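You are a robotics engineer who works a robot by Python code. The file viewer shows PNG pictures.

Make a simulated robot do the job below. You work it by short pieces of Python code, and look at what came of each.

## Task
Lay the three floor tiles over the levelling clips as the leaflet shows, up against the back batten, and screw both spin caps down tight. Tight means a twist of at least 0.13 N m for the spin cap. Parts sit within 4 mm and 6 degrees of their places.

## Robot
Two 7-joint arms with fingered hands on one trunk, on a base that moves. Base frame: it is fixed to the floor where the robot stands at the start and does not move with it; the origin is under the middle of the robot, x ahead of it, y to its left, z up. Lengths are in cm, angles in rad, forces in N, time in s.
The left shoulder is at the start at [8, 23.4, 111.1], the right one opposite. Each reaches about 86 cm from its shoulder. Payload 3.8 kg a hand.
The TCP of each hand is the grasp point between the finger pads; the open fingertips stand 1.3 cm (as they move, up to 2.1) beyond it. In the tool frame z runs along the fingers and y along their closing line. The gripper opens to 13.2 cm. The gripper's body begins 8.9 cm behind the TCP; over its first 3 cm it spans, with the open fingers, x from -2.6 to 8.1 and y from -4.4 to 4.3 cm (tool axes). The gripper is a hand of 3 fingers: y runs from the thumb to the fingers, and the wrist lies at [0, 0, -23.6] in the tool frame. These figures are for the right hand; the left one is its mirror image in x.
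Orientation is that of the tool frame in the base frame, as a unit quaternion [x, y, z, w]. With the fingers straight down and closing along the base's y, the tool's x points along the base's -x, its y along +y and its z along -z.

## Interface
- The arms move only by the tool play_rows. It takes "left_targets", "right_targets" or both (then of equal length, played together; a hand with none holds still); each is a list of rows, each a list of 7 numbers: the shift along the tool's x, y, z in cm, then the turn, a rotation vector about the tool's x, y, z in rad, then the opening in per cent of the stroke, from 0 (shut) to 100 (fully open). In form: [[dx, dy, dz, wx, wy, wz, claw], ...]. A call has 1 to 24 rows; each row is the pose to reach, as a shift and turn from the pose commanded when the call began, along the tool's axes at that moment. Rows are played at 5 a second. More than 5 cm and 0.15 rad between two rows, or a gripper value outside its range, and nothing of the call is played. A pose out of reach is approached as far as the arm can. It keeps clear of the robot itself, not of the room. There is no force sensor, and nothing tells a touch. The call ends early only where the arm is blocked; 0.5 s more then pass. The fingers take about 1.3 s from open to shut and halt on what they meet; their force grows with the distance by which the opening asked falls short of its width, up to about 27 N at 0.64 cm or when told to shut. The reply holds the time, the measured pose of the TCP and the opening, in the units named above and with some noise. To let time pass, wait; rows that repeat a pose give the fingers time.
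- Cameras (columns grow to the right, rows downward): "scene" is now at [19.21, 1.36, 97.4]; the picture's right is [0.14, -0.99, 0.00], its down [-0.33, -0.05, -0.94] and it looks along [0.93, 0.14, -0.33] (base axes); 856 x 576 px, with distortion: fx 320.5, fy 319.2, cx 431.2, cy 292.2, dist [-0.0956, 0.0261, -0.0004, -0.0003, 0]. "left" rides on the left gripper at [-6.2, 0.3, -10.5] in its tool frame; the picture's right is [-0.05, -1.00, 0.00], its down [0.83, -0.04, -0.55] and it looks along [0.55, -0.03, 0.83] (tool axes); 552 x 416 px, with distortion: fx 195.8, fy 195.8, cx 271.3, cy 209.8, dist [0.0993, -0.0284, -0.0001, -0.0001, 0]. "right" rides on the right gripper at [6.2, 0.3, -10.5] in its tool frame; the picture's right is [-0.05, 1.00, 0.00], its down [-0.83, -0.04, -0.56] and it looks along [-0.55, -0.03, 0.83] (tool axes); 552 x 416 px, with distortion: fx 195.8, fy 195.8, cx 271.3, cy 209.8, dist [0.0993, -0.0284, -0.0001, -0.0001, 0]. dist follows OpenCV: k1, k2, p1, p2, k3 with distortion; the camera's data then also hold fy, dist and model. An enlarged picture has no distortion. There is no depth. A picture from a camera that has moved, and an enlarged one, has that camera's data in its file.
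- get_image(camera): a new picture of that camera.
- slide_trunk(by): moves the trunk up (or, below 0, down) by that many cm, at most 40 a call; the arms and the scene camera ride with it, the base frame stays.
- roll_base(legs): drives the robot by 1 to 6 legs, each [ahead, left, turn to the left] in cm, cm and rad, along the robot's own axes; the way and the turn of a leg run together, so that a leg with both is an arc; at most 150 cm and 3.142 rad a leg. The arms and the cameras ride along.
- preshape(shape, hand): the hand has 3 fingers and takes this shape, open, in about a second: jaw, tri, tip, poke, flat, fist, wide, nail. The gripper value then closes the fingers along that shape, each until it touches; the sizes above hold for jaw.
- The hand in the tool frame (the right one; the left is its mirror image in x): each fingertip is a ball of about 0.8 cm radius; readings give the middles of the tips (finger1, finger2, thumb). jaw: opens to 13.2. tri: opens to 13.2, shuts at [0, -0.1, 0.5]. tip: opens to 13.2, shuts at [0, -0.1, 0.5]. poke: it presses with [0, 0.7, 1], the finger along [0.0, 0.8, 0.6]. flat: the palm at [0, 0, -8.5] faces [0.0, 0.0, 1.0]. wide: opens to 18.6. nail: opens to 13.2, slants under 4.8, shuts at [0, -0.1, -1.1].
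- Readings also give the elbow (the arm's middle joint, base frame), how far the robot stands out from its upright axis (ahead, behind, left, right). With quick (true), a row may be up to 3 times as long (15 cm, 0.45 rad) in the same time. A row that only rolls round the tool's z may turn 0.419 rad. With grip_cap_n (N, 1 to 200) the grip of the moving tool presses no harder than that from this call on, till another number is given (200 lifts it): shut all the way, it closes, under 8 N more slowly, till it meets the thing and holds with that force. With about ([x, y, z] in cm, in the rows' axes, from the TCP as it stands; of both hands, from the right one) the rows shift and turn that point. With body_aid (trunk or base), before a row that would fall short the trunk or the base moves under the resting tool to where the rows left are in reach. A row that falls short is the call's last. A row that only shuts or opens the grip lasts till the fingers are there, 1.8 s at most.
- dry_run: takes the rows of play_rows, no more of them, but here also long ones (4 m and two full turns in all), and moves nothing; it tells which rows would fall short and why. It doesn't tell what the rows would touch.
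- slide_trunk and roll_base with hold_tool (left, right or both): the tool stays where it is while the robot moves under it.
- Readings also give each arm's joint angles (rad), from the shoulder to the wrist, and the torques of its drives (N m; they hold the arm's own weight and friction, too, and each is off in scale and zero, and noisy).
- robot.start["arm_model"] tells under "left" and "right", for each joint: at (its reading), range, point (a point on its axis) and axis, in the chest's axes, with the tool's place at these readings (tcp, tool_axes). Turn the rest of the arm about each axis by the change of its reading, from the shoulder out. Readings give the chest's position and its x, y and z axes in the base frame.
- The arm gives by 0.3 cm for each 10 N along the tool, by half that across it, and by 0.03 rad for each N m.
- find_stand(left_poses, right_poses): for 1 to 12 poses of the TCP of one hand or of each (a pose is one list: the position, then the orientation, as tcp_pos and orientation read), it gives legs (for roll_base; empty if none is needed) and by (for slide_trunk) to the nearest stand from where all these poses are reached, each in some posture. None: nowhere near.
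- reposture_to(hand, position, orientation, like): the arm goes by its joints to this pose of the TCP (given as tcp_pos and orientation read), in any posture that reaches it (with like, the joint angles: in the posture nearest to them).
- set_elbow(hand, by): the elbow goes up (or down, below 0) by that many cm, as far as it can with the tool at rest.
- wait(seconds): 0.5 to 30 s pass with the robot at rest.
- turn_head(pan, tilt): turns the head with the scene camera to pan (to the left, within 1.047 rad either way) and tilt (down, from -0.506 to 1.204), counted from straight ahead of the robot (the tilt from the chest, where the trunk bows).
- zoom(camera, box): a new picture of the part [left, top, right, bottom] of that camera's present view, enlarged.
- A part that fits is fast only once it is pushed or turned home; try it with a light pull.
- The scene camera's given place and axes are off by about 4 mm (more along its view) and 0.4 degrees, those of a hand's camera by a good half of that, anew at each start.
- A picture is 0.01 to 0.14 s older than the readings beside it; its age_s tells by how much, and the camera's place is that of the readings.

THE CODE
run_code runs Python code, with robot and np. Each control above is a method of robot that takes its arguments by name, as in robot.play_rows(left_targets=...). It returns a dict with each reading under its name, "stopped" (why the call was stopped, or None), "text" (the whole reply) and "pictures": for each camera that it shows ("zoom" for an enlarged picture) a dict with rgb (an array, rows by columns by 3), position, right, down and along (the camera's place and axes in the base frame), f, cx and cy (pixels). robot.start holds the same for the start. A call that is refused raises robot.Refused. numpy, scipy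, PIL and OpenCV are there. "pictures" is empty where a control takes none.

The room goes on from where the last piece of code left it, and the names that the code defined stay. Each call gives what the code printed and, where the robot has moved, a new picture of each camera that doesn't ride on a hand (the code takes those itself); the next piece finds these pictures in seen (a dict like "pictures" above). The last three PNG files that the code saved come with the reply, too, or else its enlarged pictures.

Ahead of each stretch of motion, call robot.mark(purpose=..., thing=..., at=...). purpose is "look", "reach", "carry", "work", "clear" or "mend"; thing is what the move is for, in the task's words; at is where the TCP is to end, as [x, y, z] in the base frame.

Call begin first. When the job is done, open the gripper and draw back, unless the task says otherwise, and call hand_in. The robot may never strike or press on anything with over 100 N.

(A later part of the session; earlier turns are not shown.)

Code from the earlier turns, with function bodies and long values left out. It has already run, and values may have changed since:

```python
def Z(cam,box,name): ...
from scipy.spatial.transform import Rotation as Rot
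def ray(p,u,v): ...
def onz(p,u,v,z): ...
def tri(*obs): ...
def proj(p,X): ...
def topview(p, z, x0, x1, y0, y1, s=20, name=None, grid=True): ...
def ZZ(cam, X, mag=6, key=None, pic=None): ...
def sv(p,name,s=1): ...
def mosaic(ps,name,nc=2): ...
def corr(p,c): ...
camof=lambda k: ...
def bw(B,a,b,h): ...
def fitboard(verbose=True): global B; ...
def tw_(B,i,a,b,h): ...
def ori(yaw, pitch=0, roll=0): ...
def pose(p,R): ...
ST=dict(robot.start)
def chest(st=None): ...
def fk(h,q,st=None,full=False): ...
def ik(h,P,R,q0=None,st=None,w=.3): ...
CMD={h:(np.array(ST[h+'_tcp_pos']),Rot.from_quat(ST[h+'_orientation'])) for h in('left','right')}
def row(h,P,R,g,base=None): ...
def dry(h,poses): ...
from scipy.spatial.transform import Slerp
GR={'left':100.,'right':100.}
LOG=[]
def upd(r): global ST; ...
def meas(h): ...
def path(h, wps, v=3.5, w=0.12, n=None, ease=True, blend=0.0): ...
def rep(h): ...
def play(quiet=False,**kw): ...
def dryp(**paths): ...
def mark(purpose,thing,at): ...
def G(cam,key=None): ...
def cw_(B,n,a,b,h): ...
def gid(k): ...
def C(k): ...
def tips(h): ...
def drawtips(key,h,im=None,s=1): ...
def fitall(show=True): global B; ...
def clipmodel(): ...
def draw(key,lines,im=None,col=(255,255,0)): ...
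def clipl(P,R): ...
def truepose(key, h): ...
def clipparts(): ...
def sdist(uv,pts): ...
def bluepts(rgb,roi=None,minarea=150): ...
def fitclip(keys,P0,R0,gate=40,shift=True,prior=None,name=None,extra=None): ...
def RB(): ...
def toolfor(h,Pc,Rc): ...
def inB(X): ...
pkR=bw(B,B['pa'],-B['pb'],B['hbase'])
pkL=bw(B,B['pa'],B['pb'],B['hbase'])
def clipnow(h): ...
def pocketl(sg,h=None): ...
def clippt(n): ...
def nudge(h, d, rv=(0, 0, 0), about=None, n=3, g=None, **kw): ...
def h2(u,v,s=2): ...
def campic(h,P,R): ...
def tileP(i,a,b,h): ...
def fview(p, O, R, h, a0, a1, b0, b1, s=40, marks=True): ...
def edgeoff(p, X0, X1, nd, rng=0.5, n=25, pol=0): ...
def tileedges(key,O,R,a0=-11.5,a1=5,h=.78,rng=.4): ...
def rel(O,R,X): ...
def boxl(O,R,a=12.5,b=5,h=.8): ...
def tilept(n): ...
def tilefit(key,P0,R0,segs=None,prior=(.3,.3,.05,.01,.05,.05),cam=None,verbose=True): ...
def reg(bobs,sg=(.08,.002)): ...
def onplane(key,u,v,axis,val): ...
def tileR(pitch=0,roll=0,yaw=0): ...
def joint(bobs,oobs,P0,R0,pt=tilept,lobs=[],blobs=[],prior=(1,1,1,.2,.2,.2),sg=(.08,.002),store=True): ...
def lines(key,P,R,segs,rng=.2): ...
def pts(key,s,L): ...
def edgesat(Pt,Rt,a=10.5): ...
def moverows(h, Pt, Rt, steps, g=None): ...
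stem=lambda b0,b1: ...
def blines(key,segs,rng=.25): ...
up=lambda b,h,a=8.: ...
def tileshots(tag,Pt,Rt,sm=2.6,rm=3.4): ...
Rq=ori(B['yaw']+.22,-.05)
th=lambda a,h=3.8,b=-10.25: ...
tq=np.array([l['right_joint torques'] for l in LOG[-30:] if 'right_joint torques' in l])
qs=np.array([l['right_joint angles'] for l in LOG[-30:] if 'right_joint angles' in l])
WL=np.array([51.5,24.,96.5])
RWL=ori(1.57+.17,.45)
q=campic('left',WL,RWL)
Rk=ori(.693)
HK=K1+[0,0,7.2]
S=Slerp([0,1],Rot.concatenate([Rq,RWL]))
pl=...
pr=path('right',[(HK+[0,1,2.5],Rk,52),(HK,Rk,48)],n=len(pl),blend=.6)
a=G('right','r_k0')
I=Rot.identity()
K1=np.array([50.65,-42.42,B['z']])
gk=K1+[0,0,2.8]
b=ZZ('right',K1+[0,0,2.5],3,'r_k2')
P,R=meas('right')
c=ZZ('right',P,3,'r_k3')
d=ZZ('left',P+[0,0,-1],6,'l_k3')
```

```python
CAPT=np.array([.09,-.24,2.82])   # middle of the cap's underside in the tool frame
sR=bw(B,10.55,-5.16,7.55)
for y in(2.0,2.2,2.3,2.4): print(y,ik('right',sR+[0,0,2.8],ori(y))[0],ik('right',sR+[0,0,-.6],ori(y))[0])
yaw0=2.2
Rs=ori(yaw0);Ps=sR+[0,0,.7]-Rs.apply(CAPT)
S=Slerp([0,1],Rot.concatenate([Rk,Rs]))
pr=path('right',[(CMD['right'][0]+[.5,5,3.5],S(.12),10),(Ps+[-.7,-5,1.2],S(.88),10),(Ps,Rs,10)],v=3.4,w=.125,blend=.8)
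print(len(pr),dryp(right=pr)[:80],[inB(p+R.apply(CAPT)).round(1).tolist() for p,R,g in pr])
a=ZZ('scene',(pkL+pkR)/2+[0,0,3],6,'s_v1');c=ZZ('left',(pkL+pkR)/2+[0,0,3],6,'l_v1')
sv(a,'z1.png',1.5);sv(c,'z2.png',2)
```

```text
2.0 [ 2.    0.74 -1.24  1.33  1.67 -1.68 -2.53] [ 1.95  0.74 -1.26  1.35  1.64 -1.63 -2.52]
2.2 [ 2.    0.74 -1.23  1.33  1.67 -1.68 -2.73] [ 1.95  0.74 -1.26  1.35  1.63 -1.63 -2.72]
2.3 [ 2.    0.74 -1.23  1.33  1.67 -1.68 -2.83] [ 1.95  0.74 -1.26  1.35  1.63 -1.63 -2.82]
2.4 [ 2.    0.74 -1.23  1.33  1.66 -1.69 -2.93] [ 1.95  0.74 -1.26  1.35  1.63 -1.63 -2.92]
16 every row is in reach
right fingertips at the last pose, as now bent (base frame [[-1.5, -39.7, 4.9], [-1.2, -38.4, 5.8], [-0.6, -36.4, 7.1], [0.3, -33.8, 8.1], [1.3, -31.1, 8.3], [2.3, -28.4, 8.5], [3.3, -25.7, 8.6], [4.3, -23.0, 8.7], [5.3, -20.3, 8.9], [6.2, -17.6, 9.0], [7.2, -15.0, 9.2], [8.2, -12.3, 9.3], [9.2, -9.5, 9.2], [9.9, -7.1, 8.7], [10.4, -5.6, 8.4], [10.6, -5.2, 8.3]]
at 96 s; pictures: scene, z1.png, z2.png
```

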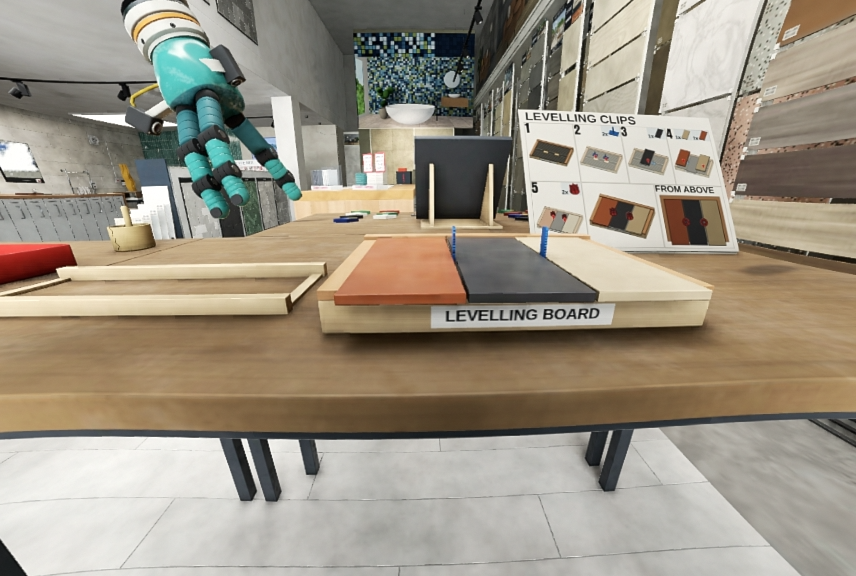

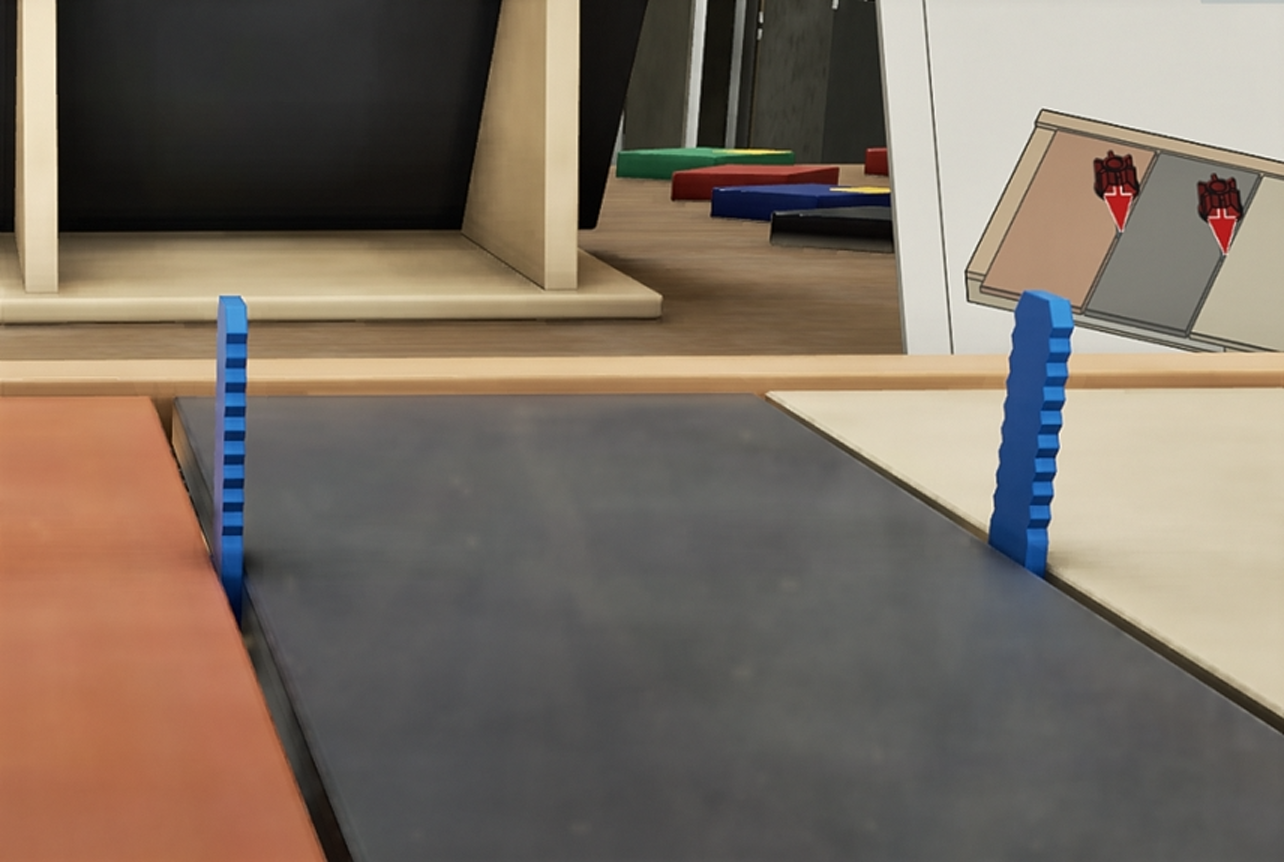

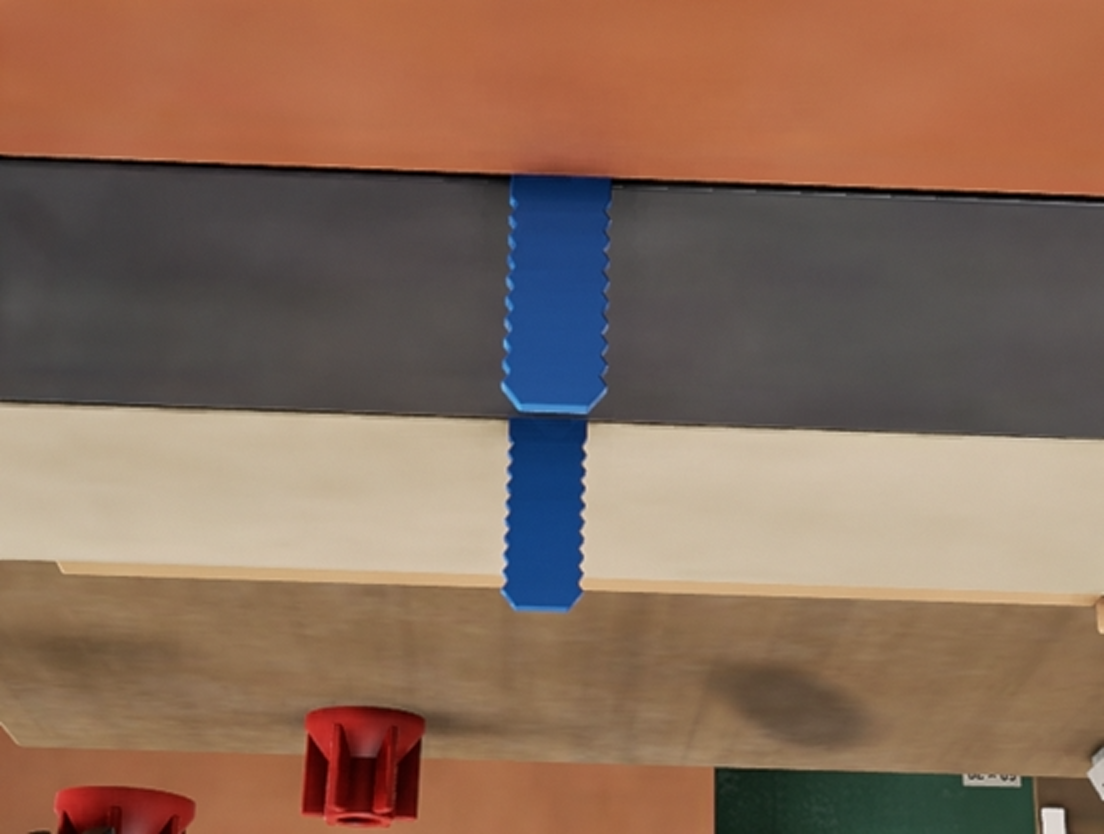

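```python
mark('carry','spin cap',Ps)
r=play(right=pr)
def capshots(tag,X):
    a=ZZ('scene',X,6,'s_'+tag);c=ZZ('left',X,6,'l_'+tag);sv(a,'z1.png',1.5);sv(c,'z2.png',2)
capshots('c1',sR+[0,0,.5])
b=ZZ('right',meas('right')[0]+[0,0,-2],2.6,'r_c1');sv(b,'z3.png',1.5)
```

```text
right tcp [56.41 -6.06 96.  ] err [-0.1   0.17 -0.03] [0.003 0.001 0.004] gap 2.67 q [1.995, 0.742, -1.185, 1.351, 1.648, -1.721, -2.717]
at 100 s; pictures: scene, z1.png, z2.png, z3.png
```

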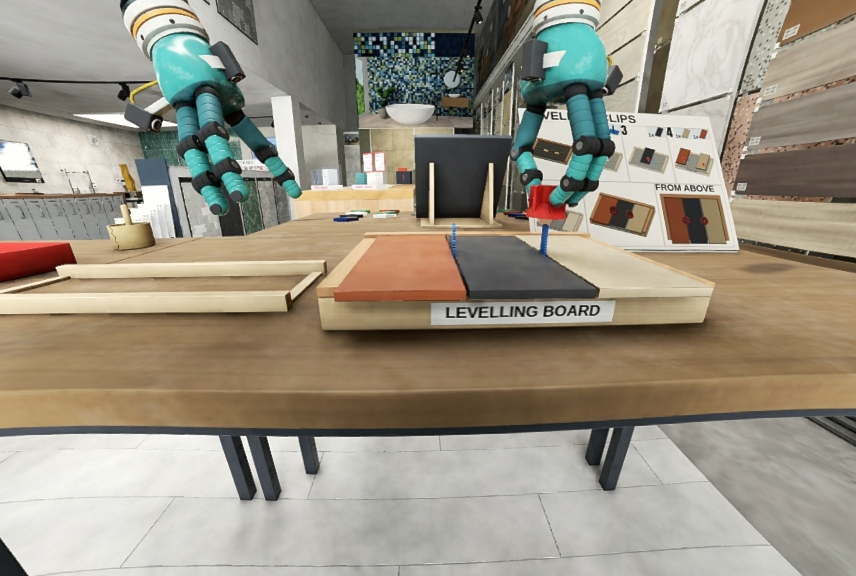

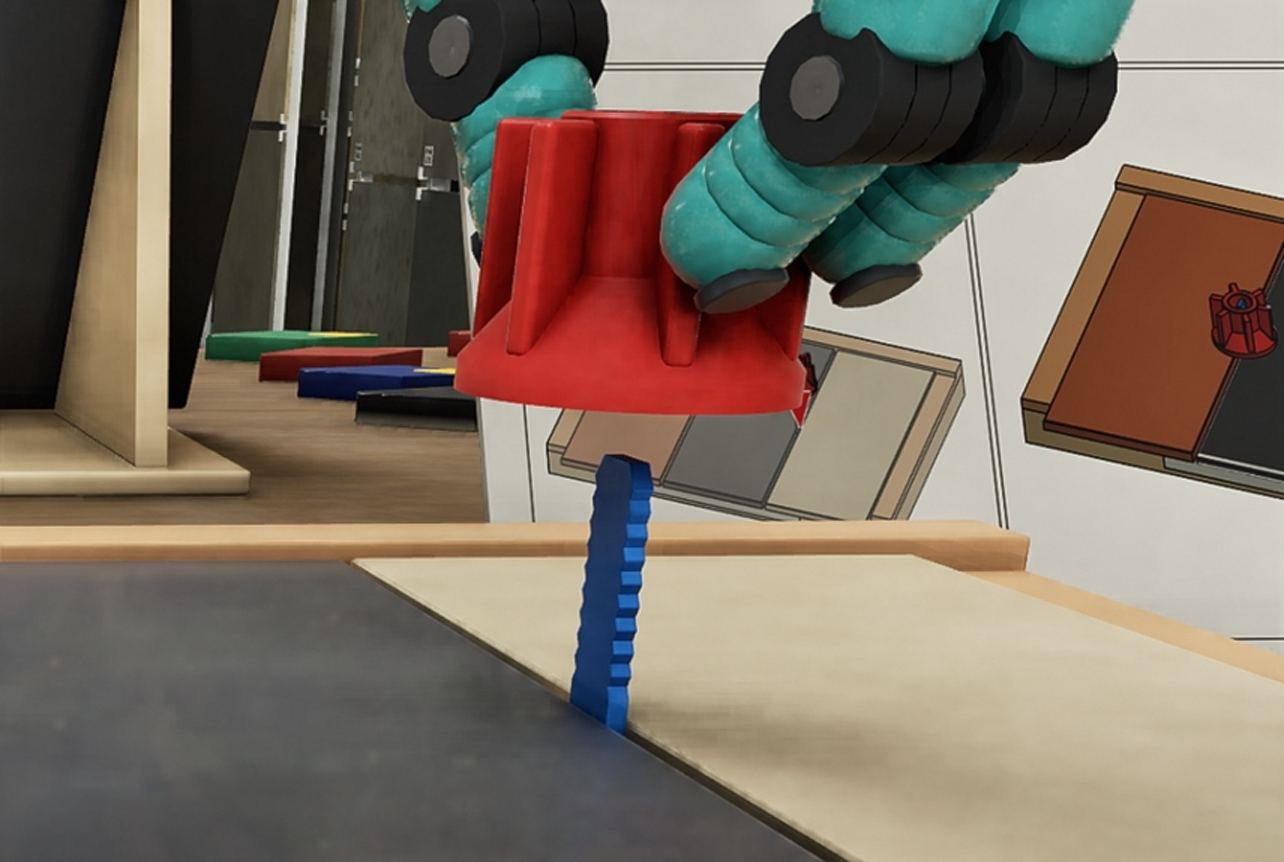

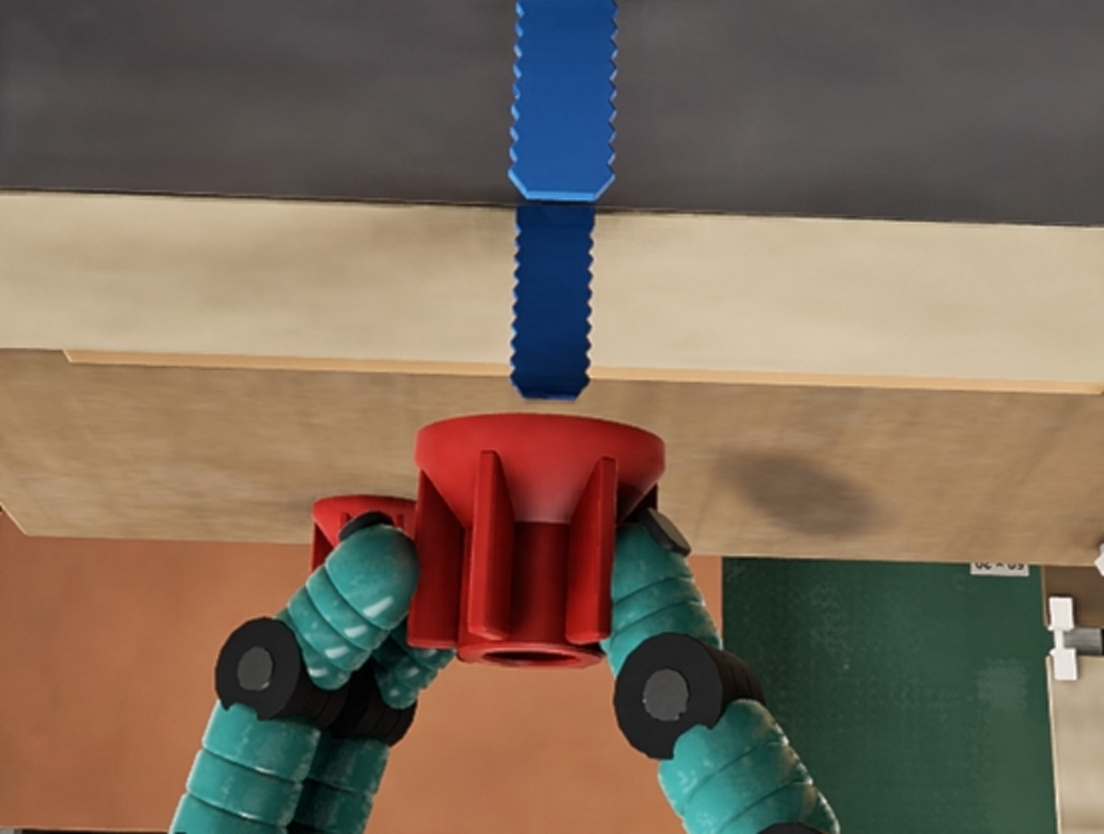

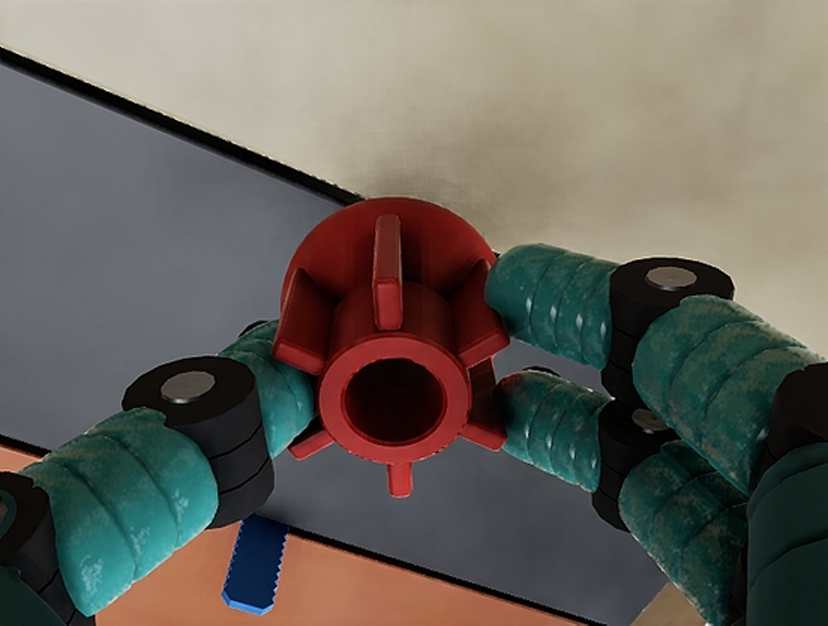

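```python
P,R=CMD['right'];X=P+R.apply(CAPT)
D=Rot.from_rotvec(RB().apply([0,.012,0]));R=D*R;P=X-R.apply(CAPT)+RB().apply([.14,-.05,0])
ref=robot.zoom(camera='right',box=[180,100,380,250])['pictures']['zoom']
r=play(right=[(P+[0,0,-z],R,10) for z in(.15,.45,.8,1.15,1.45)])
def slip():
    p=robot.zoom(camera='right',box=[180,100,380,250])['pictures']['zoom']
    red=lambda im:((im[...,0].astype(int)-im[...,1])>45)&(im[...,1]<im[...,0]*.42)
    out=np.zeros_like(p['rgb']);out[...,0]=red(ref['rgb'])*255;out[...,1]=red(p['rgb'])*255
    mosaic([p,out],'z3.png');return p
capshots('c2',sR);slip();print(ST['right_joint torques'])
```

```text
right tcp [56.66 -6.1  94.52] err [-0.03  0.15 -0.06] [0.002 0.002 0.005] gap 2.67 q [1.972, 0.728, -1.192, 1.328, 1.639, -1.71, -2.733]
z3.png cell 552 417
[15.62, 4.04, 5.79, -0.63, 0.12, -0.07, 0.09]
at 101 s; pictures: scene, z1.png, z2.png, z3.png
```

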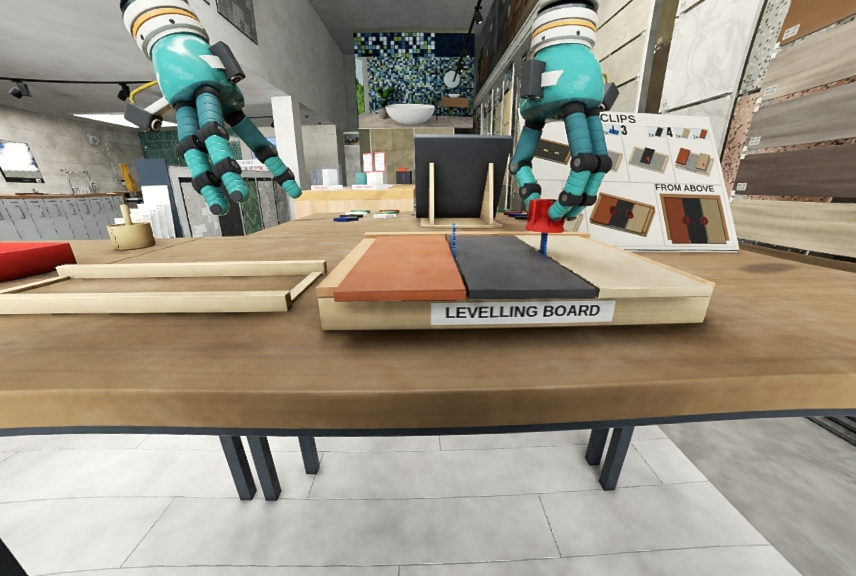

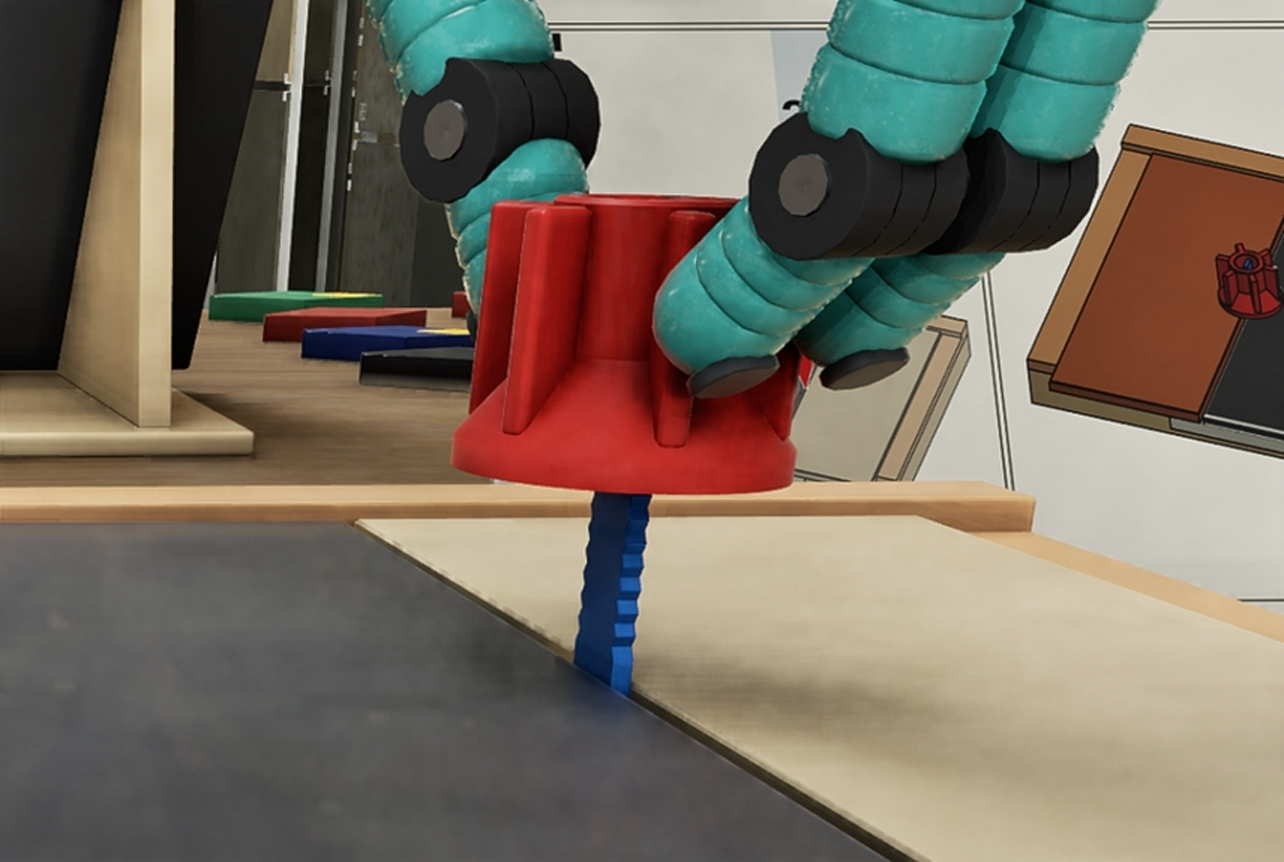

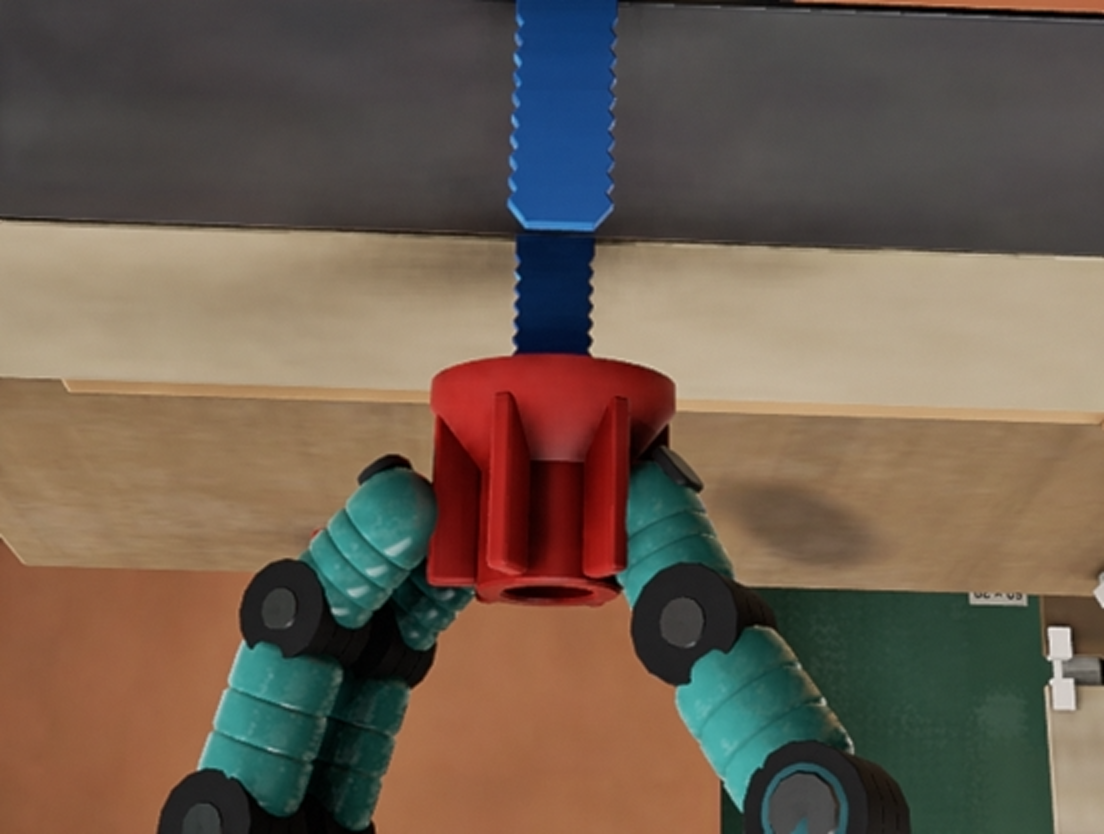

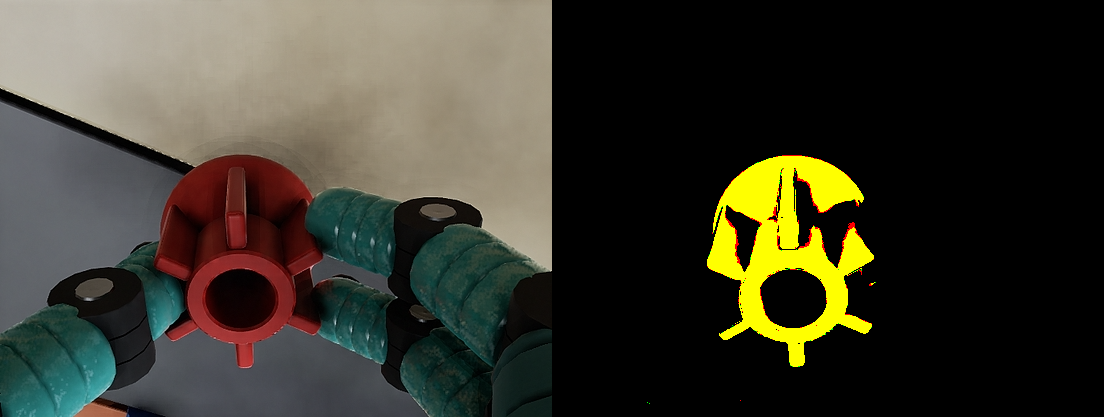

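```python
t0=np.array(ST['right_joint torques'])
for i in range(4):
    P,R=CMD['right']
    r=play(right=[(P+[0,0,-.3],R,10),(P+[0,0,-.55],R,10)],quiet=True)
    t=np.array(ST['right_joint torques']);hc=inB(CMD['right'][0]+R.apply(CAPT))[2]
    print(round(hc,2),ST['right_tcp_pos'],(t-t0).round(2))
    if t[0]-t0[0]<-1.3: break
capshots('c3',sR+[0,0,-1]);slip()
```

```text
6.25 [56.72, -6.28, 93.98] [-0.22  0.15 -0.15  0.24 -0.03  0.03  0.05]
5.7 [56.72, -6.16, 93.61] [-0.1  -0.01  0.12  0.03  0.02 -0.01 -0.01]
5.15 [56.63, -6.16, 93.04] [-1.48 -0.11 -0.42  0.36 -0.03  0.26 -0.01]
z3.png cell 552 417
at 103 s; pictures: scene, z1.png, z2.png, z3.png
```

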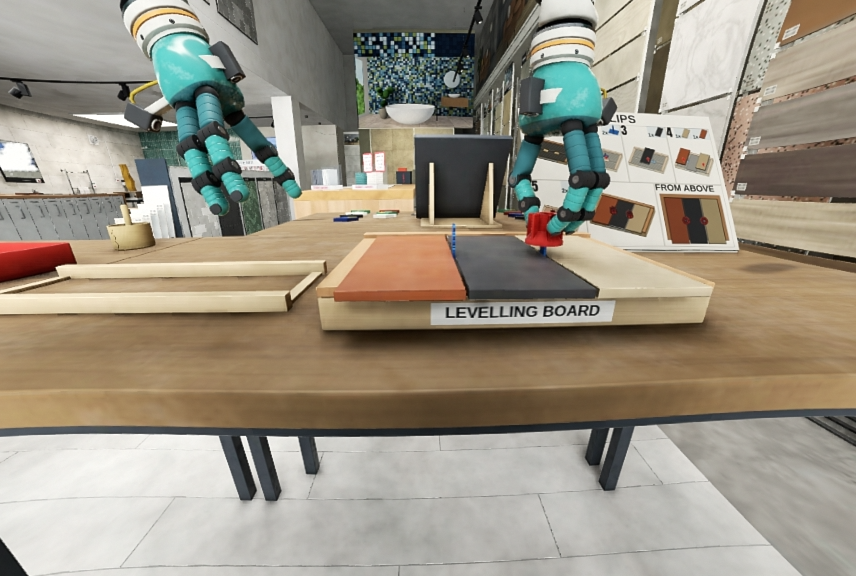

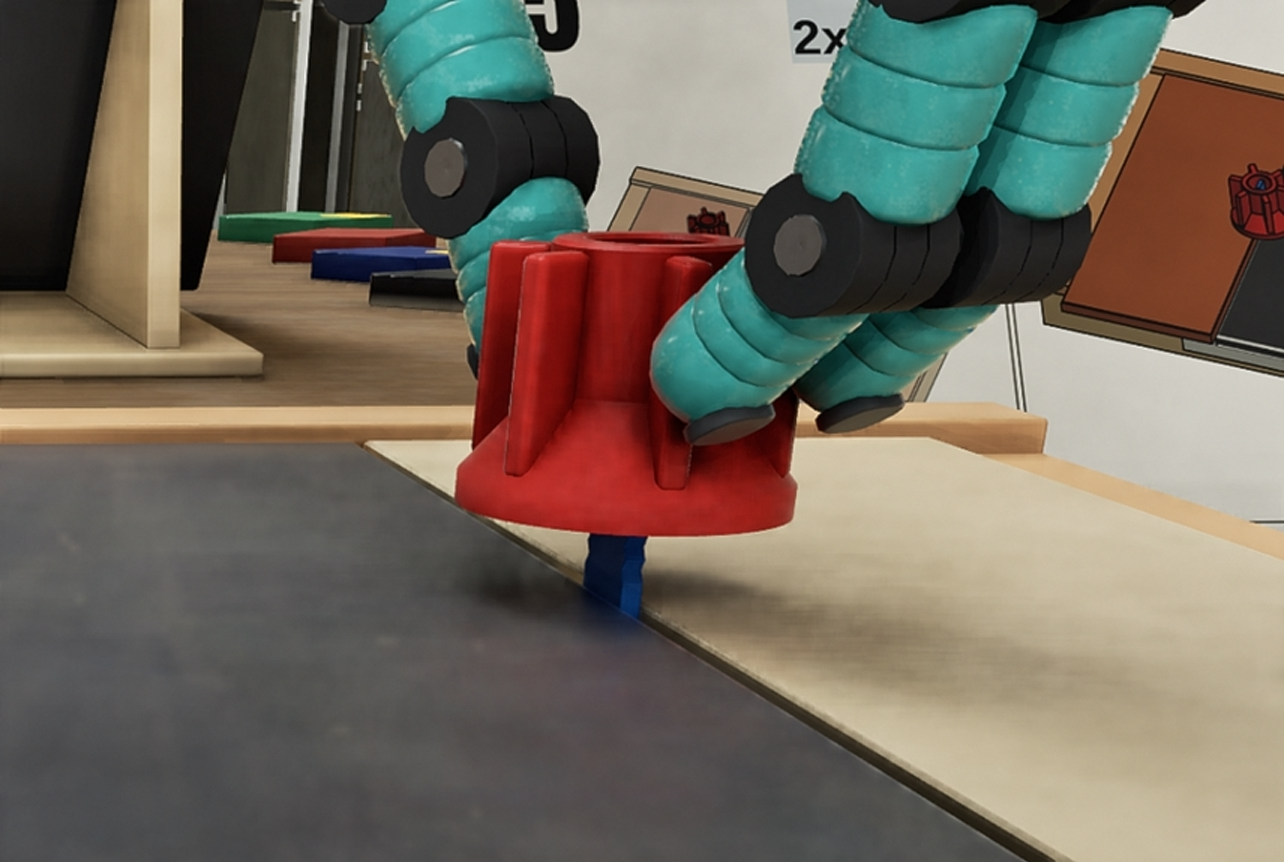

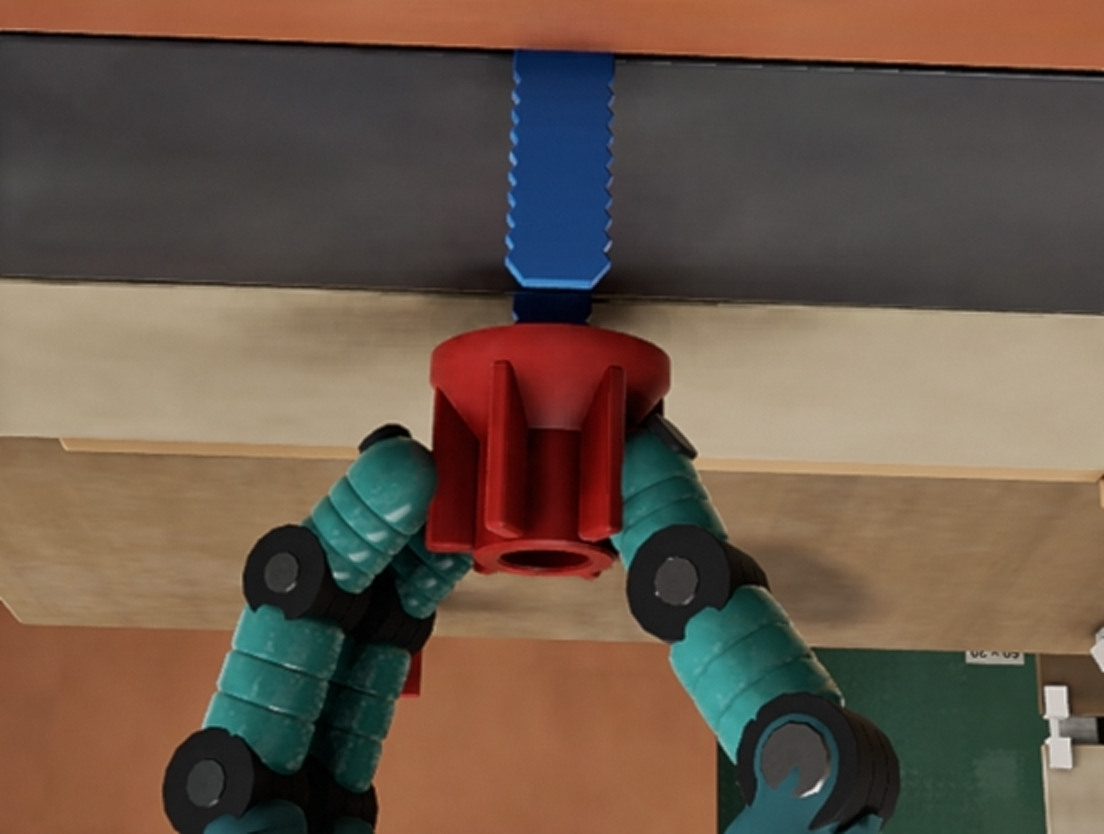

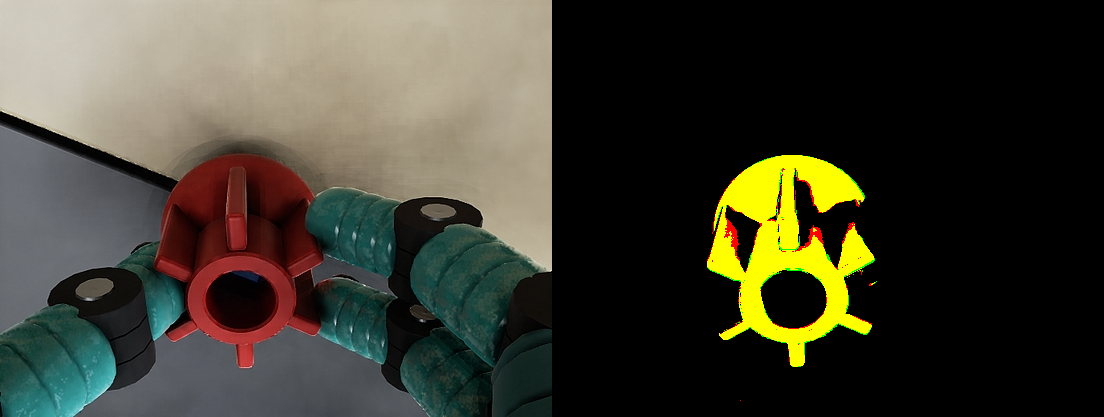

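```python
AX={'X':CMD['right'][0]+CMD['right'][1].apply(CAPT),'yaw':yaw0}
def twist(dth,dz,g,step=.4,pre=[],post=[],**kw):
    # turn clockwise by dth about the stem's axis while sinking dz
    P0_,R0_=CMD['right'];n=int(np.ceil(abs(dth)/step));rows=[];last=None
    seq=[(0,0,x) for x in pre]+[(dth*u,dz*u,g) for u in np.arange(1,n+1)/max(n,1)]+[(dth,dz,x) for x in post]
    for th_,z,gg in seq:
        R=ori(AX['yaw']-th_);P=AX['X']+[0,0,-z]-R.apply(CAPT)
        rows.append([float(v) for v in R0_.inv().apply(P-P0_)]+[0.,0.,float(th_),float(gg)]);last=(P,R,gg)
    r=upd(robot.play_rows(right_targets=rows,**kw))
    CMD['right']=last[:2];GR['right']=last[2];AX['yaw']-=dth;AX['X']=AX['X']+[0,0,-dz]
    if r['stopped'] or 'short' in r['text']: print('STOP',r['stopped'],r['text'][:500])
    P,R=meas('right')
    print('h %.2f'%inB(AX['X'])[2],'err',(P-last[0]).round(2),(R*last[1].inv()).as_rotvec().round(3),'gap',ST['right_finger_gap'],'q7',ST['right_joint angles'][6],'dtq',(np.array(ST['right_joint torques'])-t0).round(2))
    return r
def capheight(tag,sX):
    # height of the cap's near lower rim over the board, from the scene camera, against the back batten's top edge
    p=ZZ('scene',sX+[0,0,-2],6,'s_'+tag);c=C('s_'+tag)
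    e,q=edgeoff(c,bw(B,B['Db'],inB(sX)[1]*1.4-4+3.2+4,B['hb']),bw(B,B['Db'],inB(sX)[1]*1.4-4+3.2+6,B['hb']),np.array([0,0,1.]),.3)
    im=p['rgb'].astype(int);red=((im[...,0]-im[...,1])>35)&(im[...,1]<im[...,0]*.36)
    u0=int(proj(c,sX+[0,0,-3])[0][0]);vs=[np.where(red[:,u])[0].max() for u in range(u0-6,u0+7)]
    o,d=ray(c,u0,np.median(vs)+.5);dh=np.linalg.norm((sX-o)[:2])-2.12
    h=(o+d*dh/np.linalg.norm(d[:2]))[2]-B['z']
    return round(h,3),round(float(h-e.mean()*.72),3)
print(capheight('h0',sR))
mark('work','spin cap',sR+[0,0,-.6])
R=ori(AX['yaw']);r=play(right=[(AX['X']-R.apply(CAPT),R,10)],quiet=True)
r=twist(3.14,.12,10)
print(capheight('h1',sR))
capshots('c4',sR+[0,0,-1]);slip()
```

```text
(np.float64(5.425), 5.396)
h 5.03 err [-0.08  0.26  0.17] [ 0.     0.    -0.003] gap 2.66 q7 0.408 dtq [-1.84  0.58 -0.91 -1.07 -0.48  0.    0.06]
(np.float64(5.312), 5.284)
z3.png cell 552 417
at 105 s; pictures: scene, z1.png, z2.png, z3.png
```

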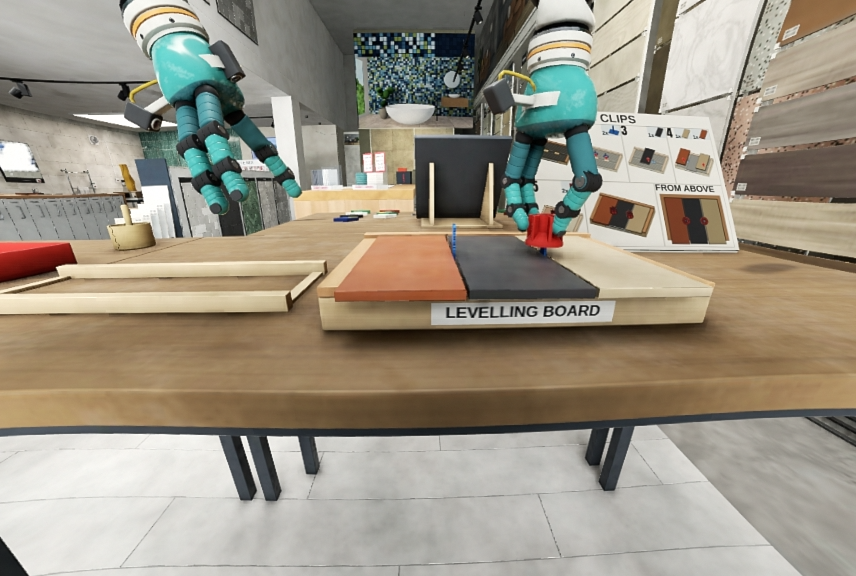

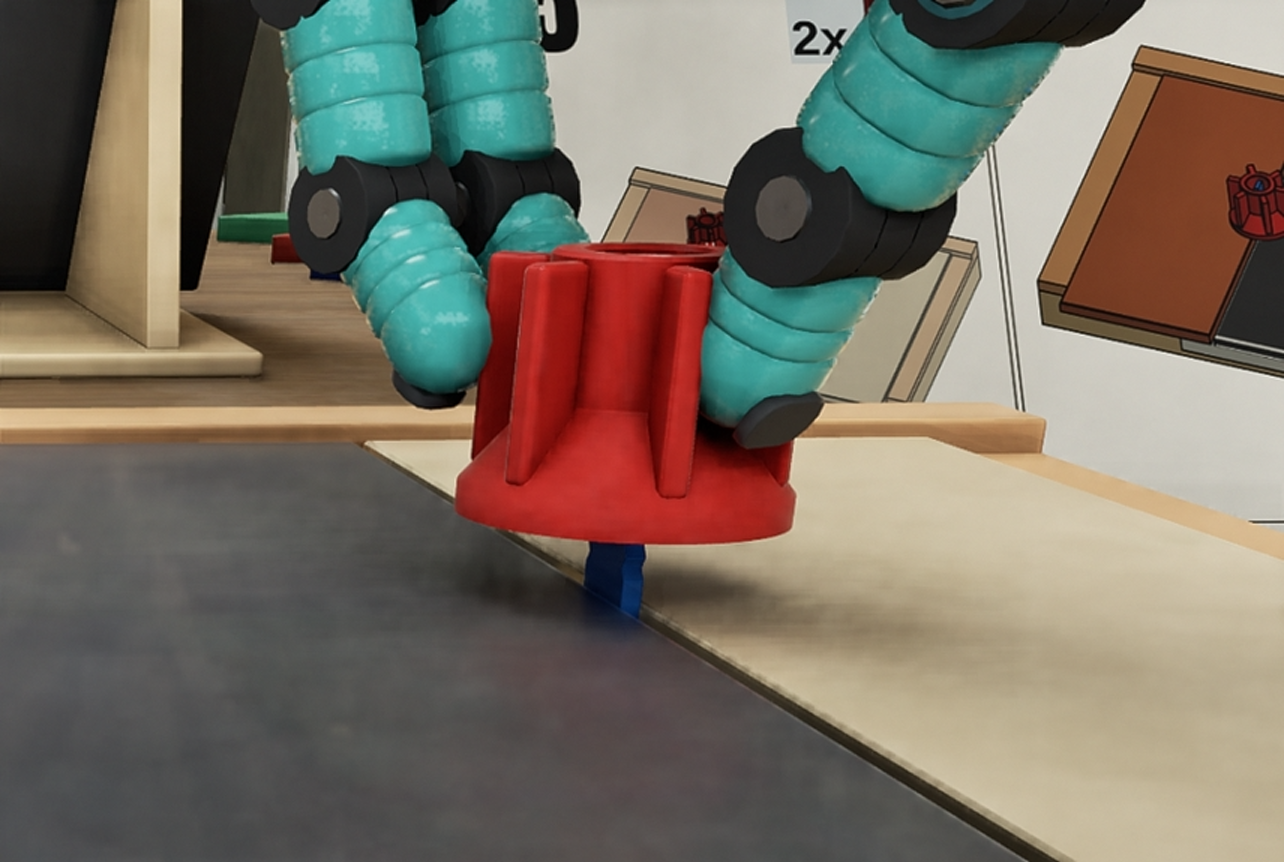

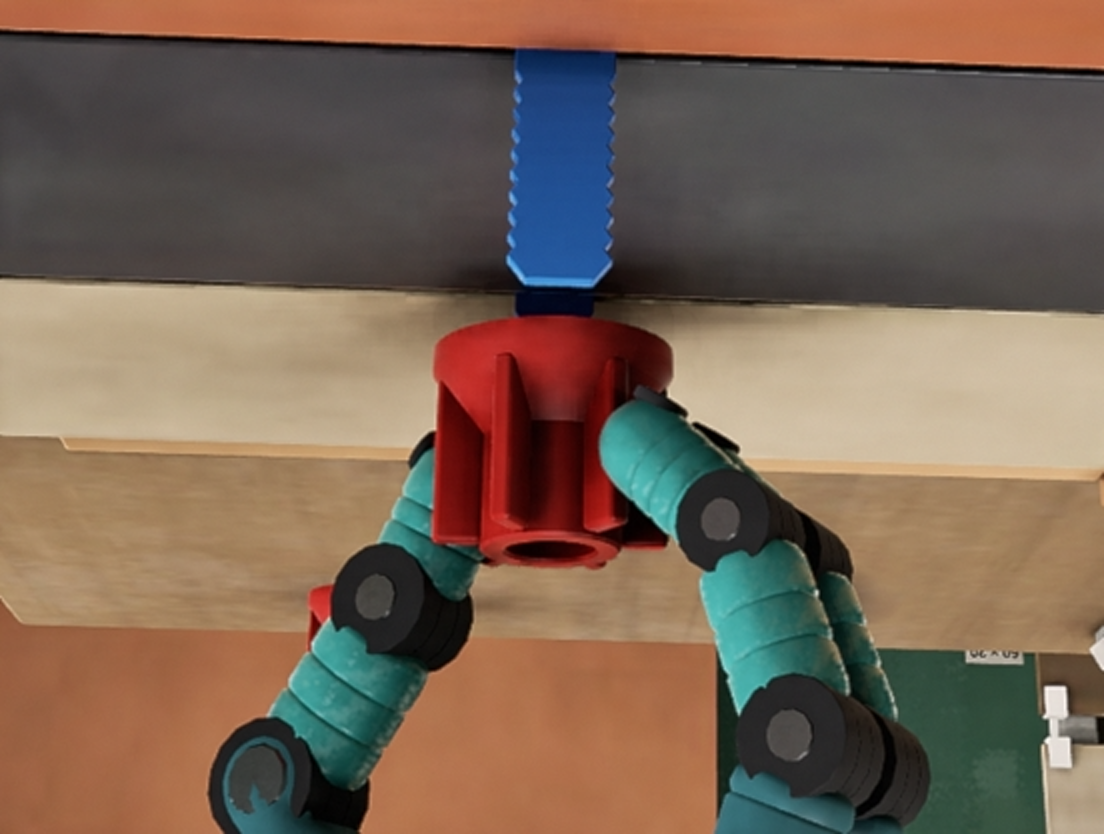

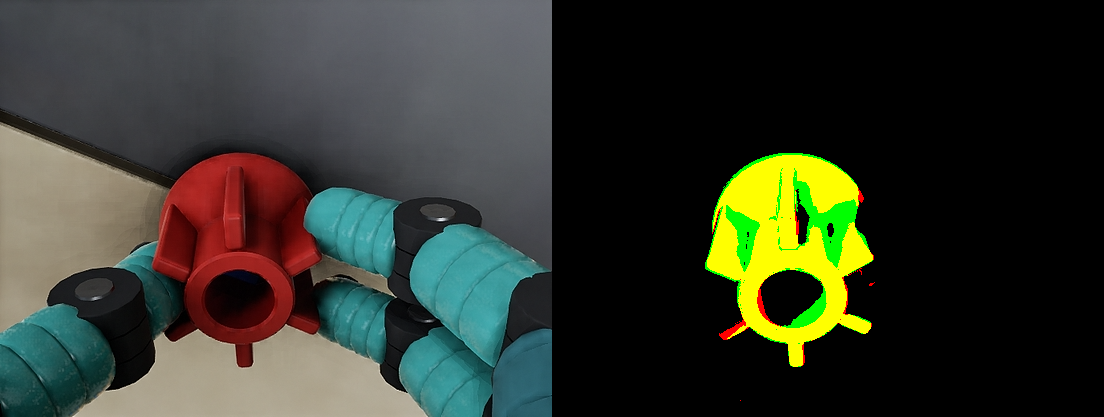

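```python
r=twist(5.236-3.14,.09,10)
print(capheight('h2',sR));slip()
```

```text
h 4.94 err [0.04 0.22 0.05] [ 0.002 -0.002 -0.006] gap 2.66 q7 2.513 dtq [-1.89 -0.13 -1.27 -0.3  -0.11 -0.12  0.07]
(np.float64(5.151), 5.129)
z3.png cell 552 417
at 107 s; pictures: scene, z3.png
```

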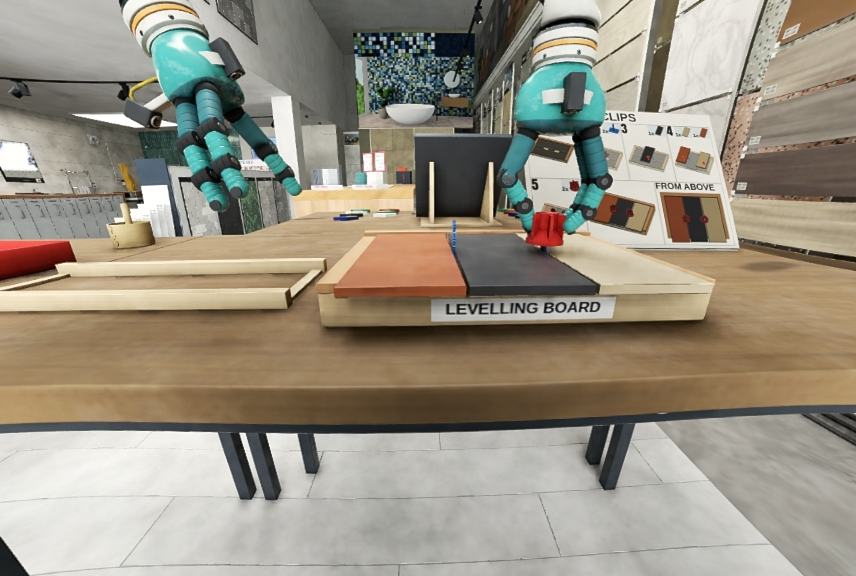

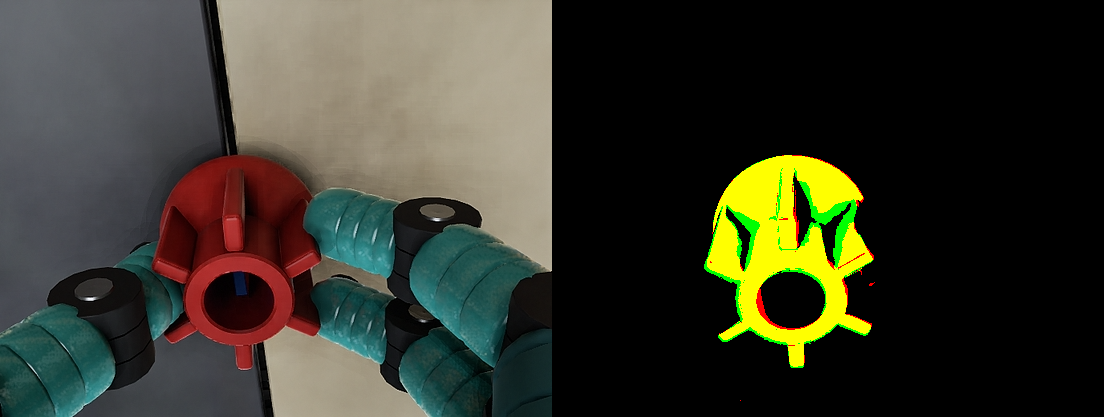

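```python
def regrip(back=5.236,up=0.):
    return twist(-back,-up,43,step=.41,pre=[43],post=[43,10])
regrip(up=.2);print(capheight('h3',sR))
r=twist(5.236,.27,10);print(capheight('h4',sR))
regrip(up=0);print(capheight('h5',sR))
r=twist(5.236,.26,10);print(capheight('h6',sR))
capshots('c5',sR+[0,0,-1.5]);slip()
```

```text
h 5.14 err [ 0.05  0.15 -0.07] [-0.003  0.004 -0.001] gap 2.88 q7 -2.714 dtq [ 0.58  0.18  0.41 -0.26 -0.18  0.06  0.04]
(np.float64(5.188), 5.167)
h 4.87 err [0.04 0.22 0.04] [ 0.002  0.002 -0.006] gap 2.68 q7 2.51 dtq [ 0.03  1.31  0.33 -1.17 -0.1  -0.13  0.1 ]
(np.float64(4.954), 4.935)
h 4.87 err [-0.01  0.01 -0.04] [ 0.     0.004 -0.005] gap 2.59 q7 -2.71 dtq [ 0.37  0.03  0.14 -0.35 -0.02 -0.08  0.03]
(np.float64(4.931), 4.907)
h 4.61 err [-0.08  0.21 -0.06] [ 0.004  0.002 -0.002] gap 2.66 q7 2.512 dtq [-0.15  1.45  0.1  -0.69 -0.22 -0.11  0.06]
(np.float64(4.693), 4.675)
z3.png cell 552 417
at 125 s; pictures: scene, z1.png, z2.png, z3.png
```

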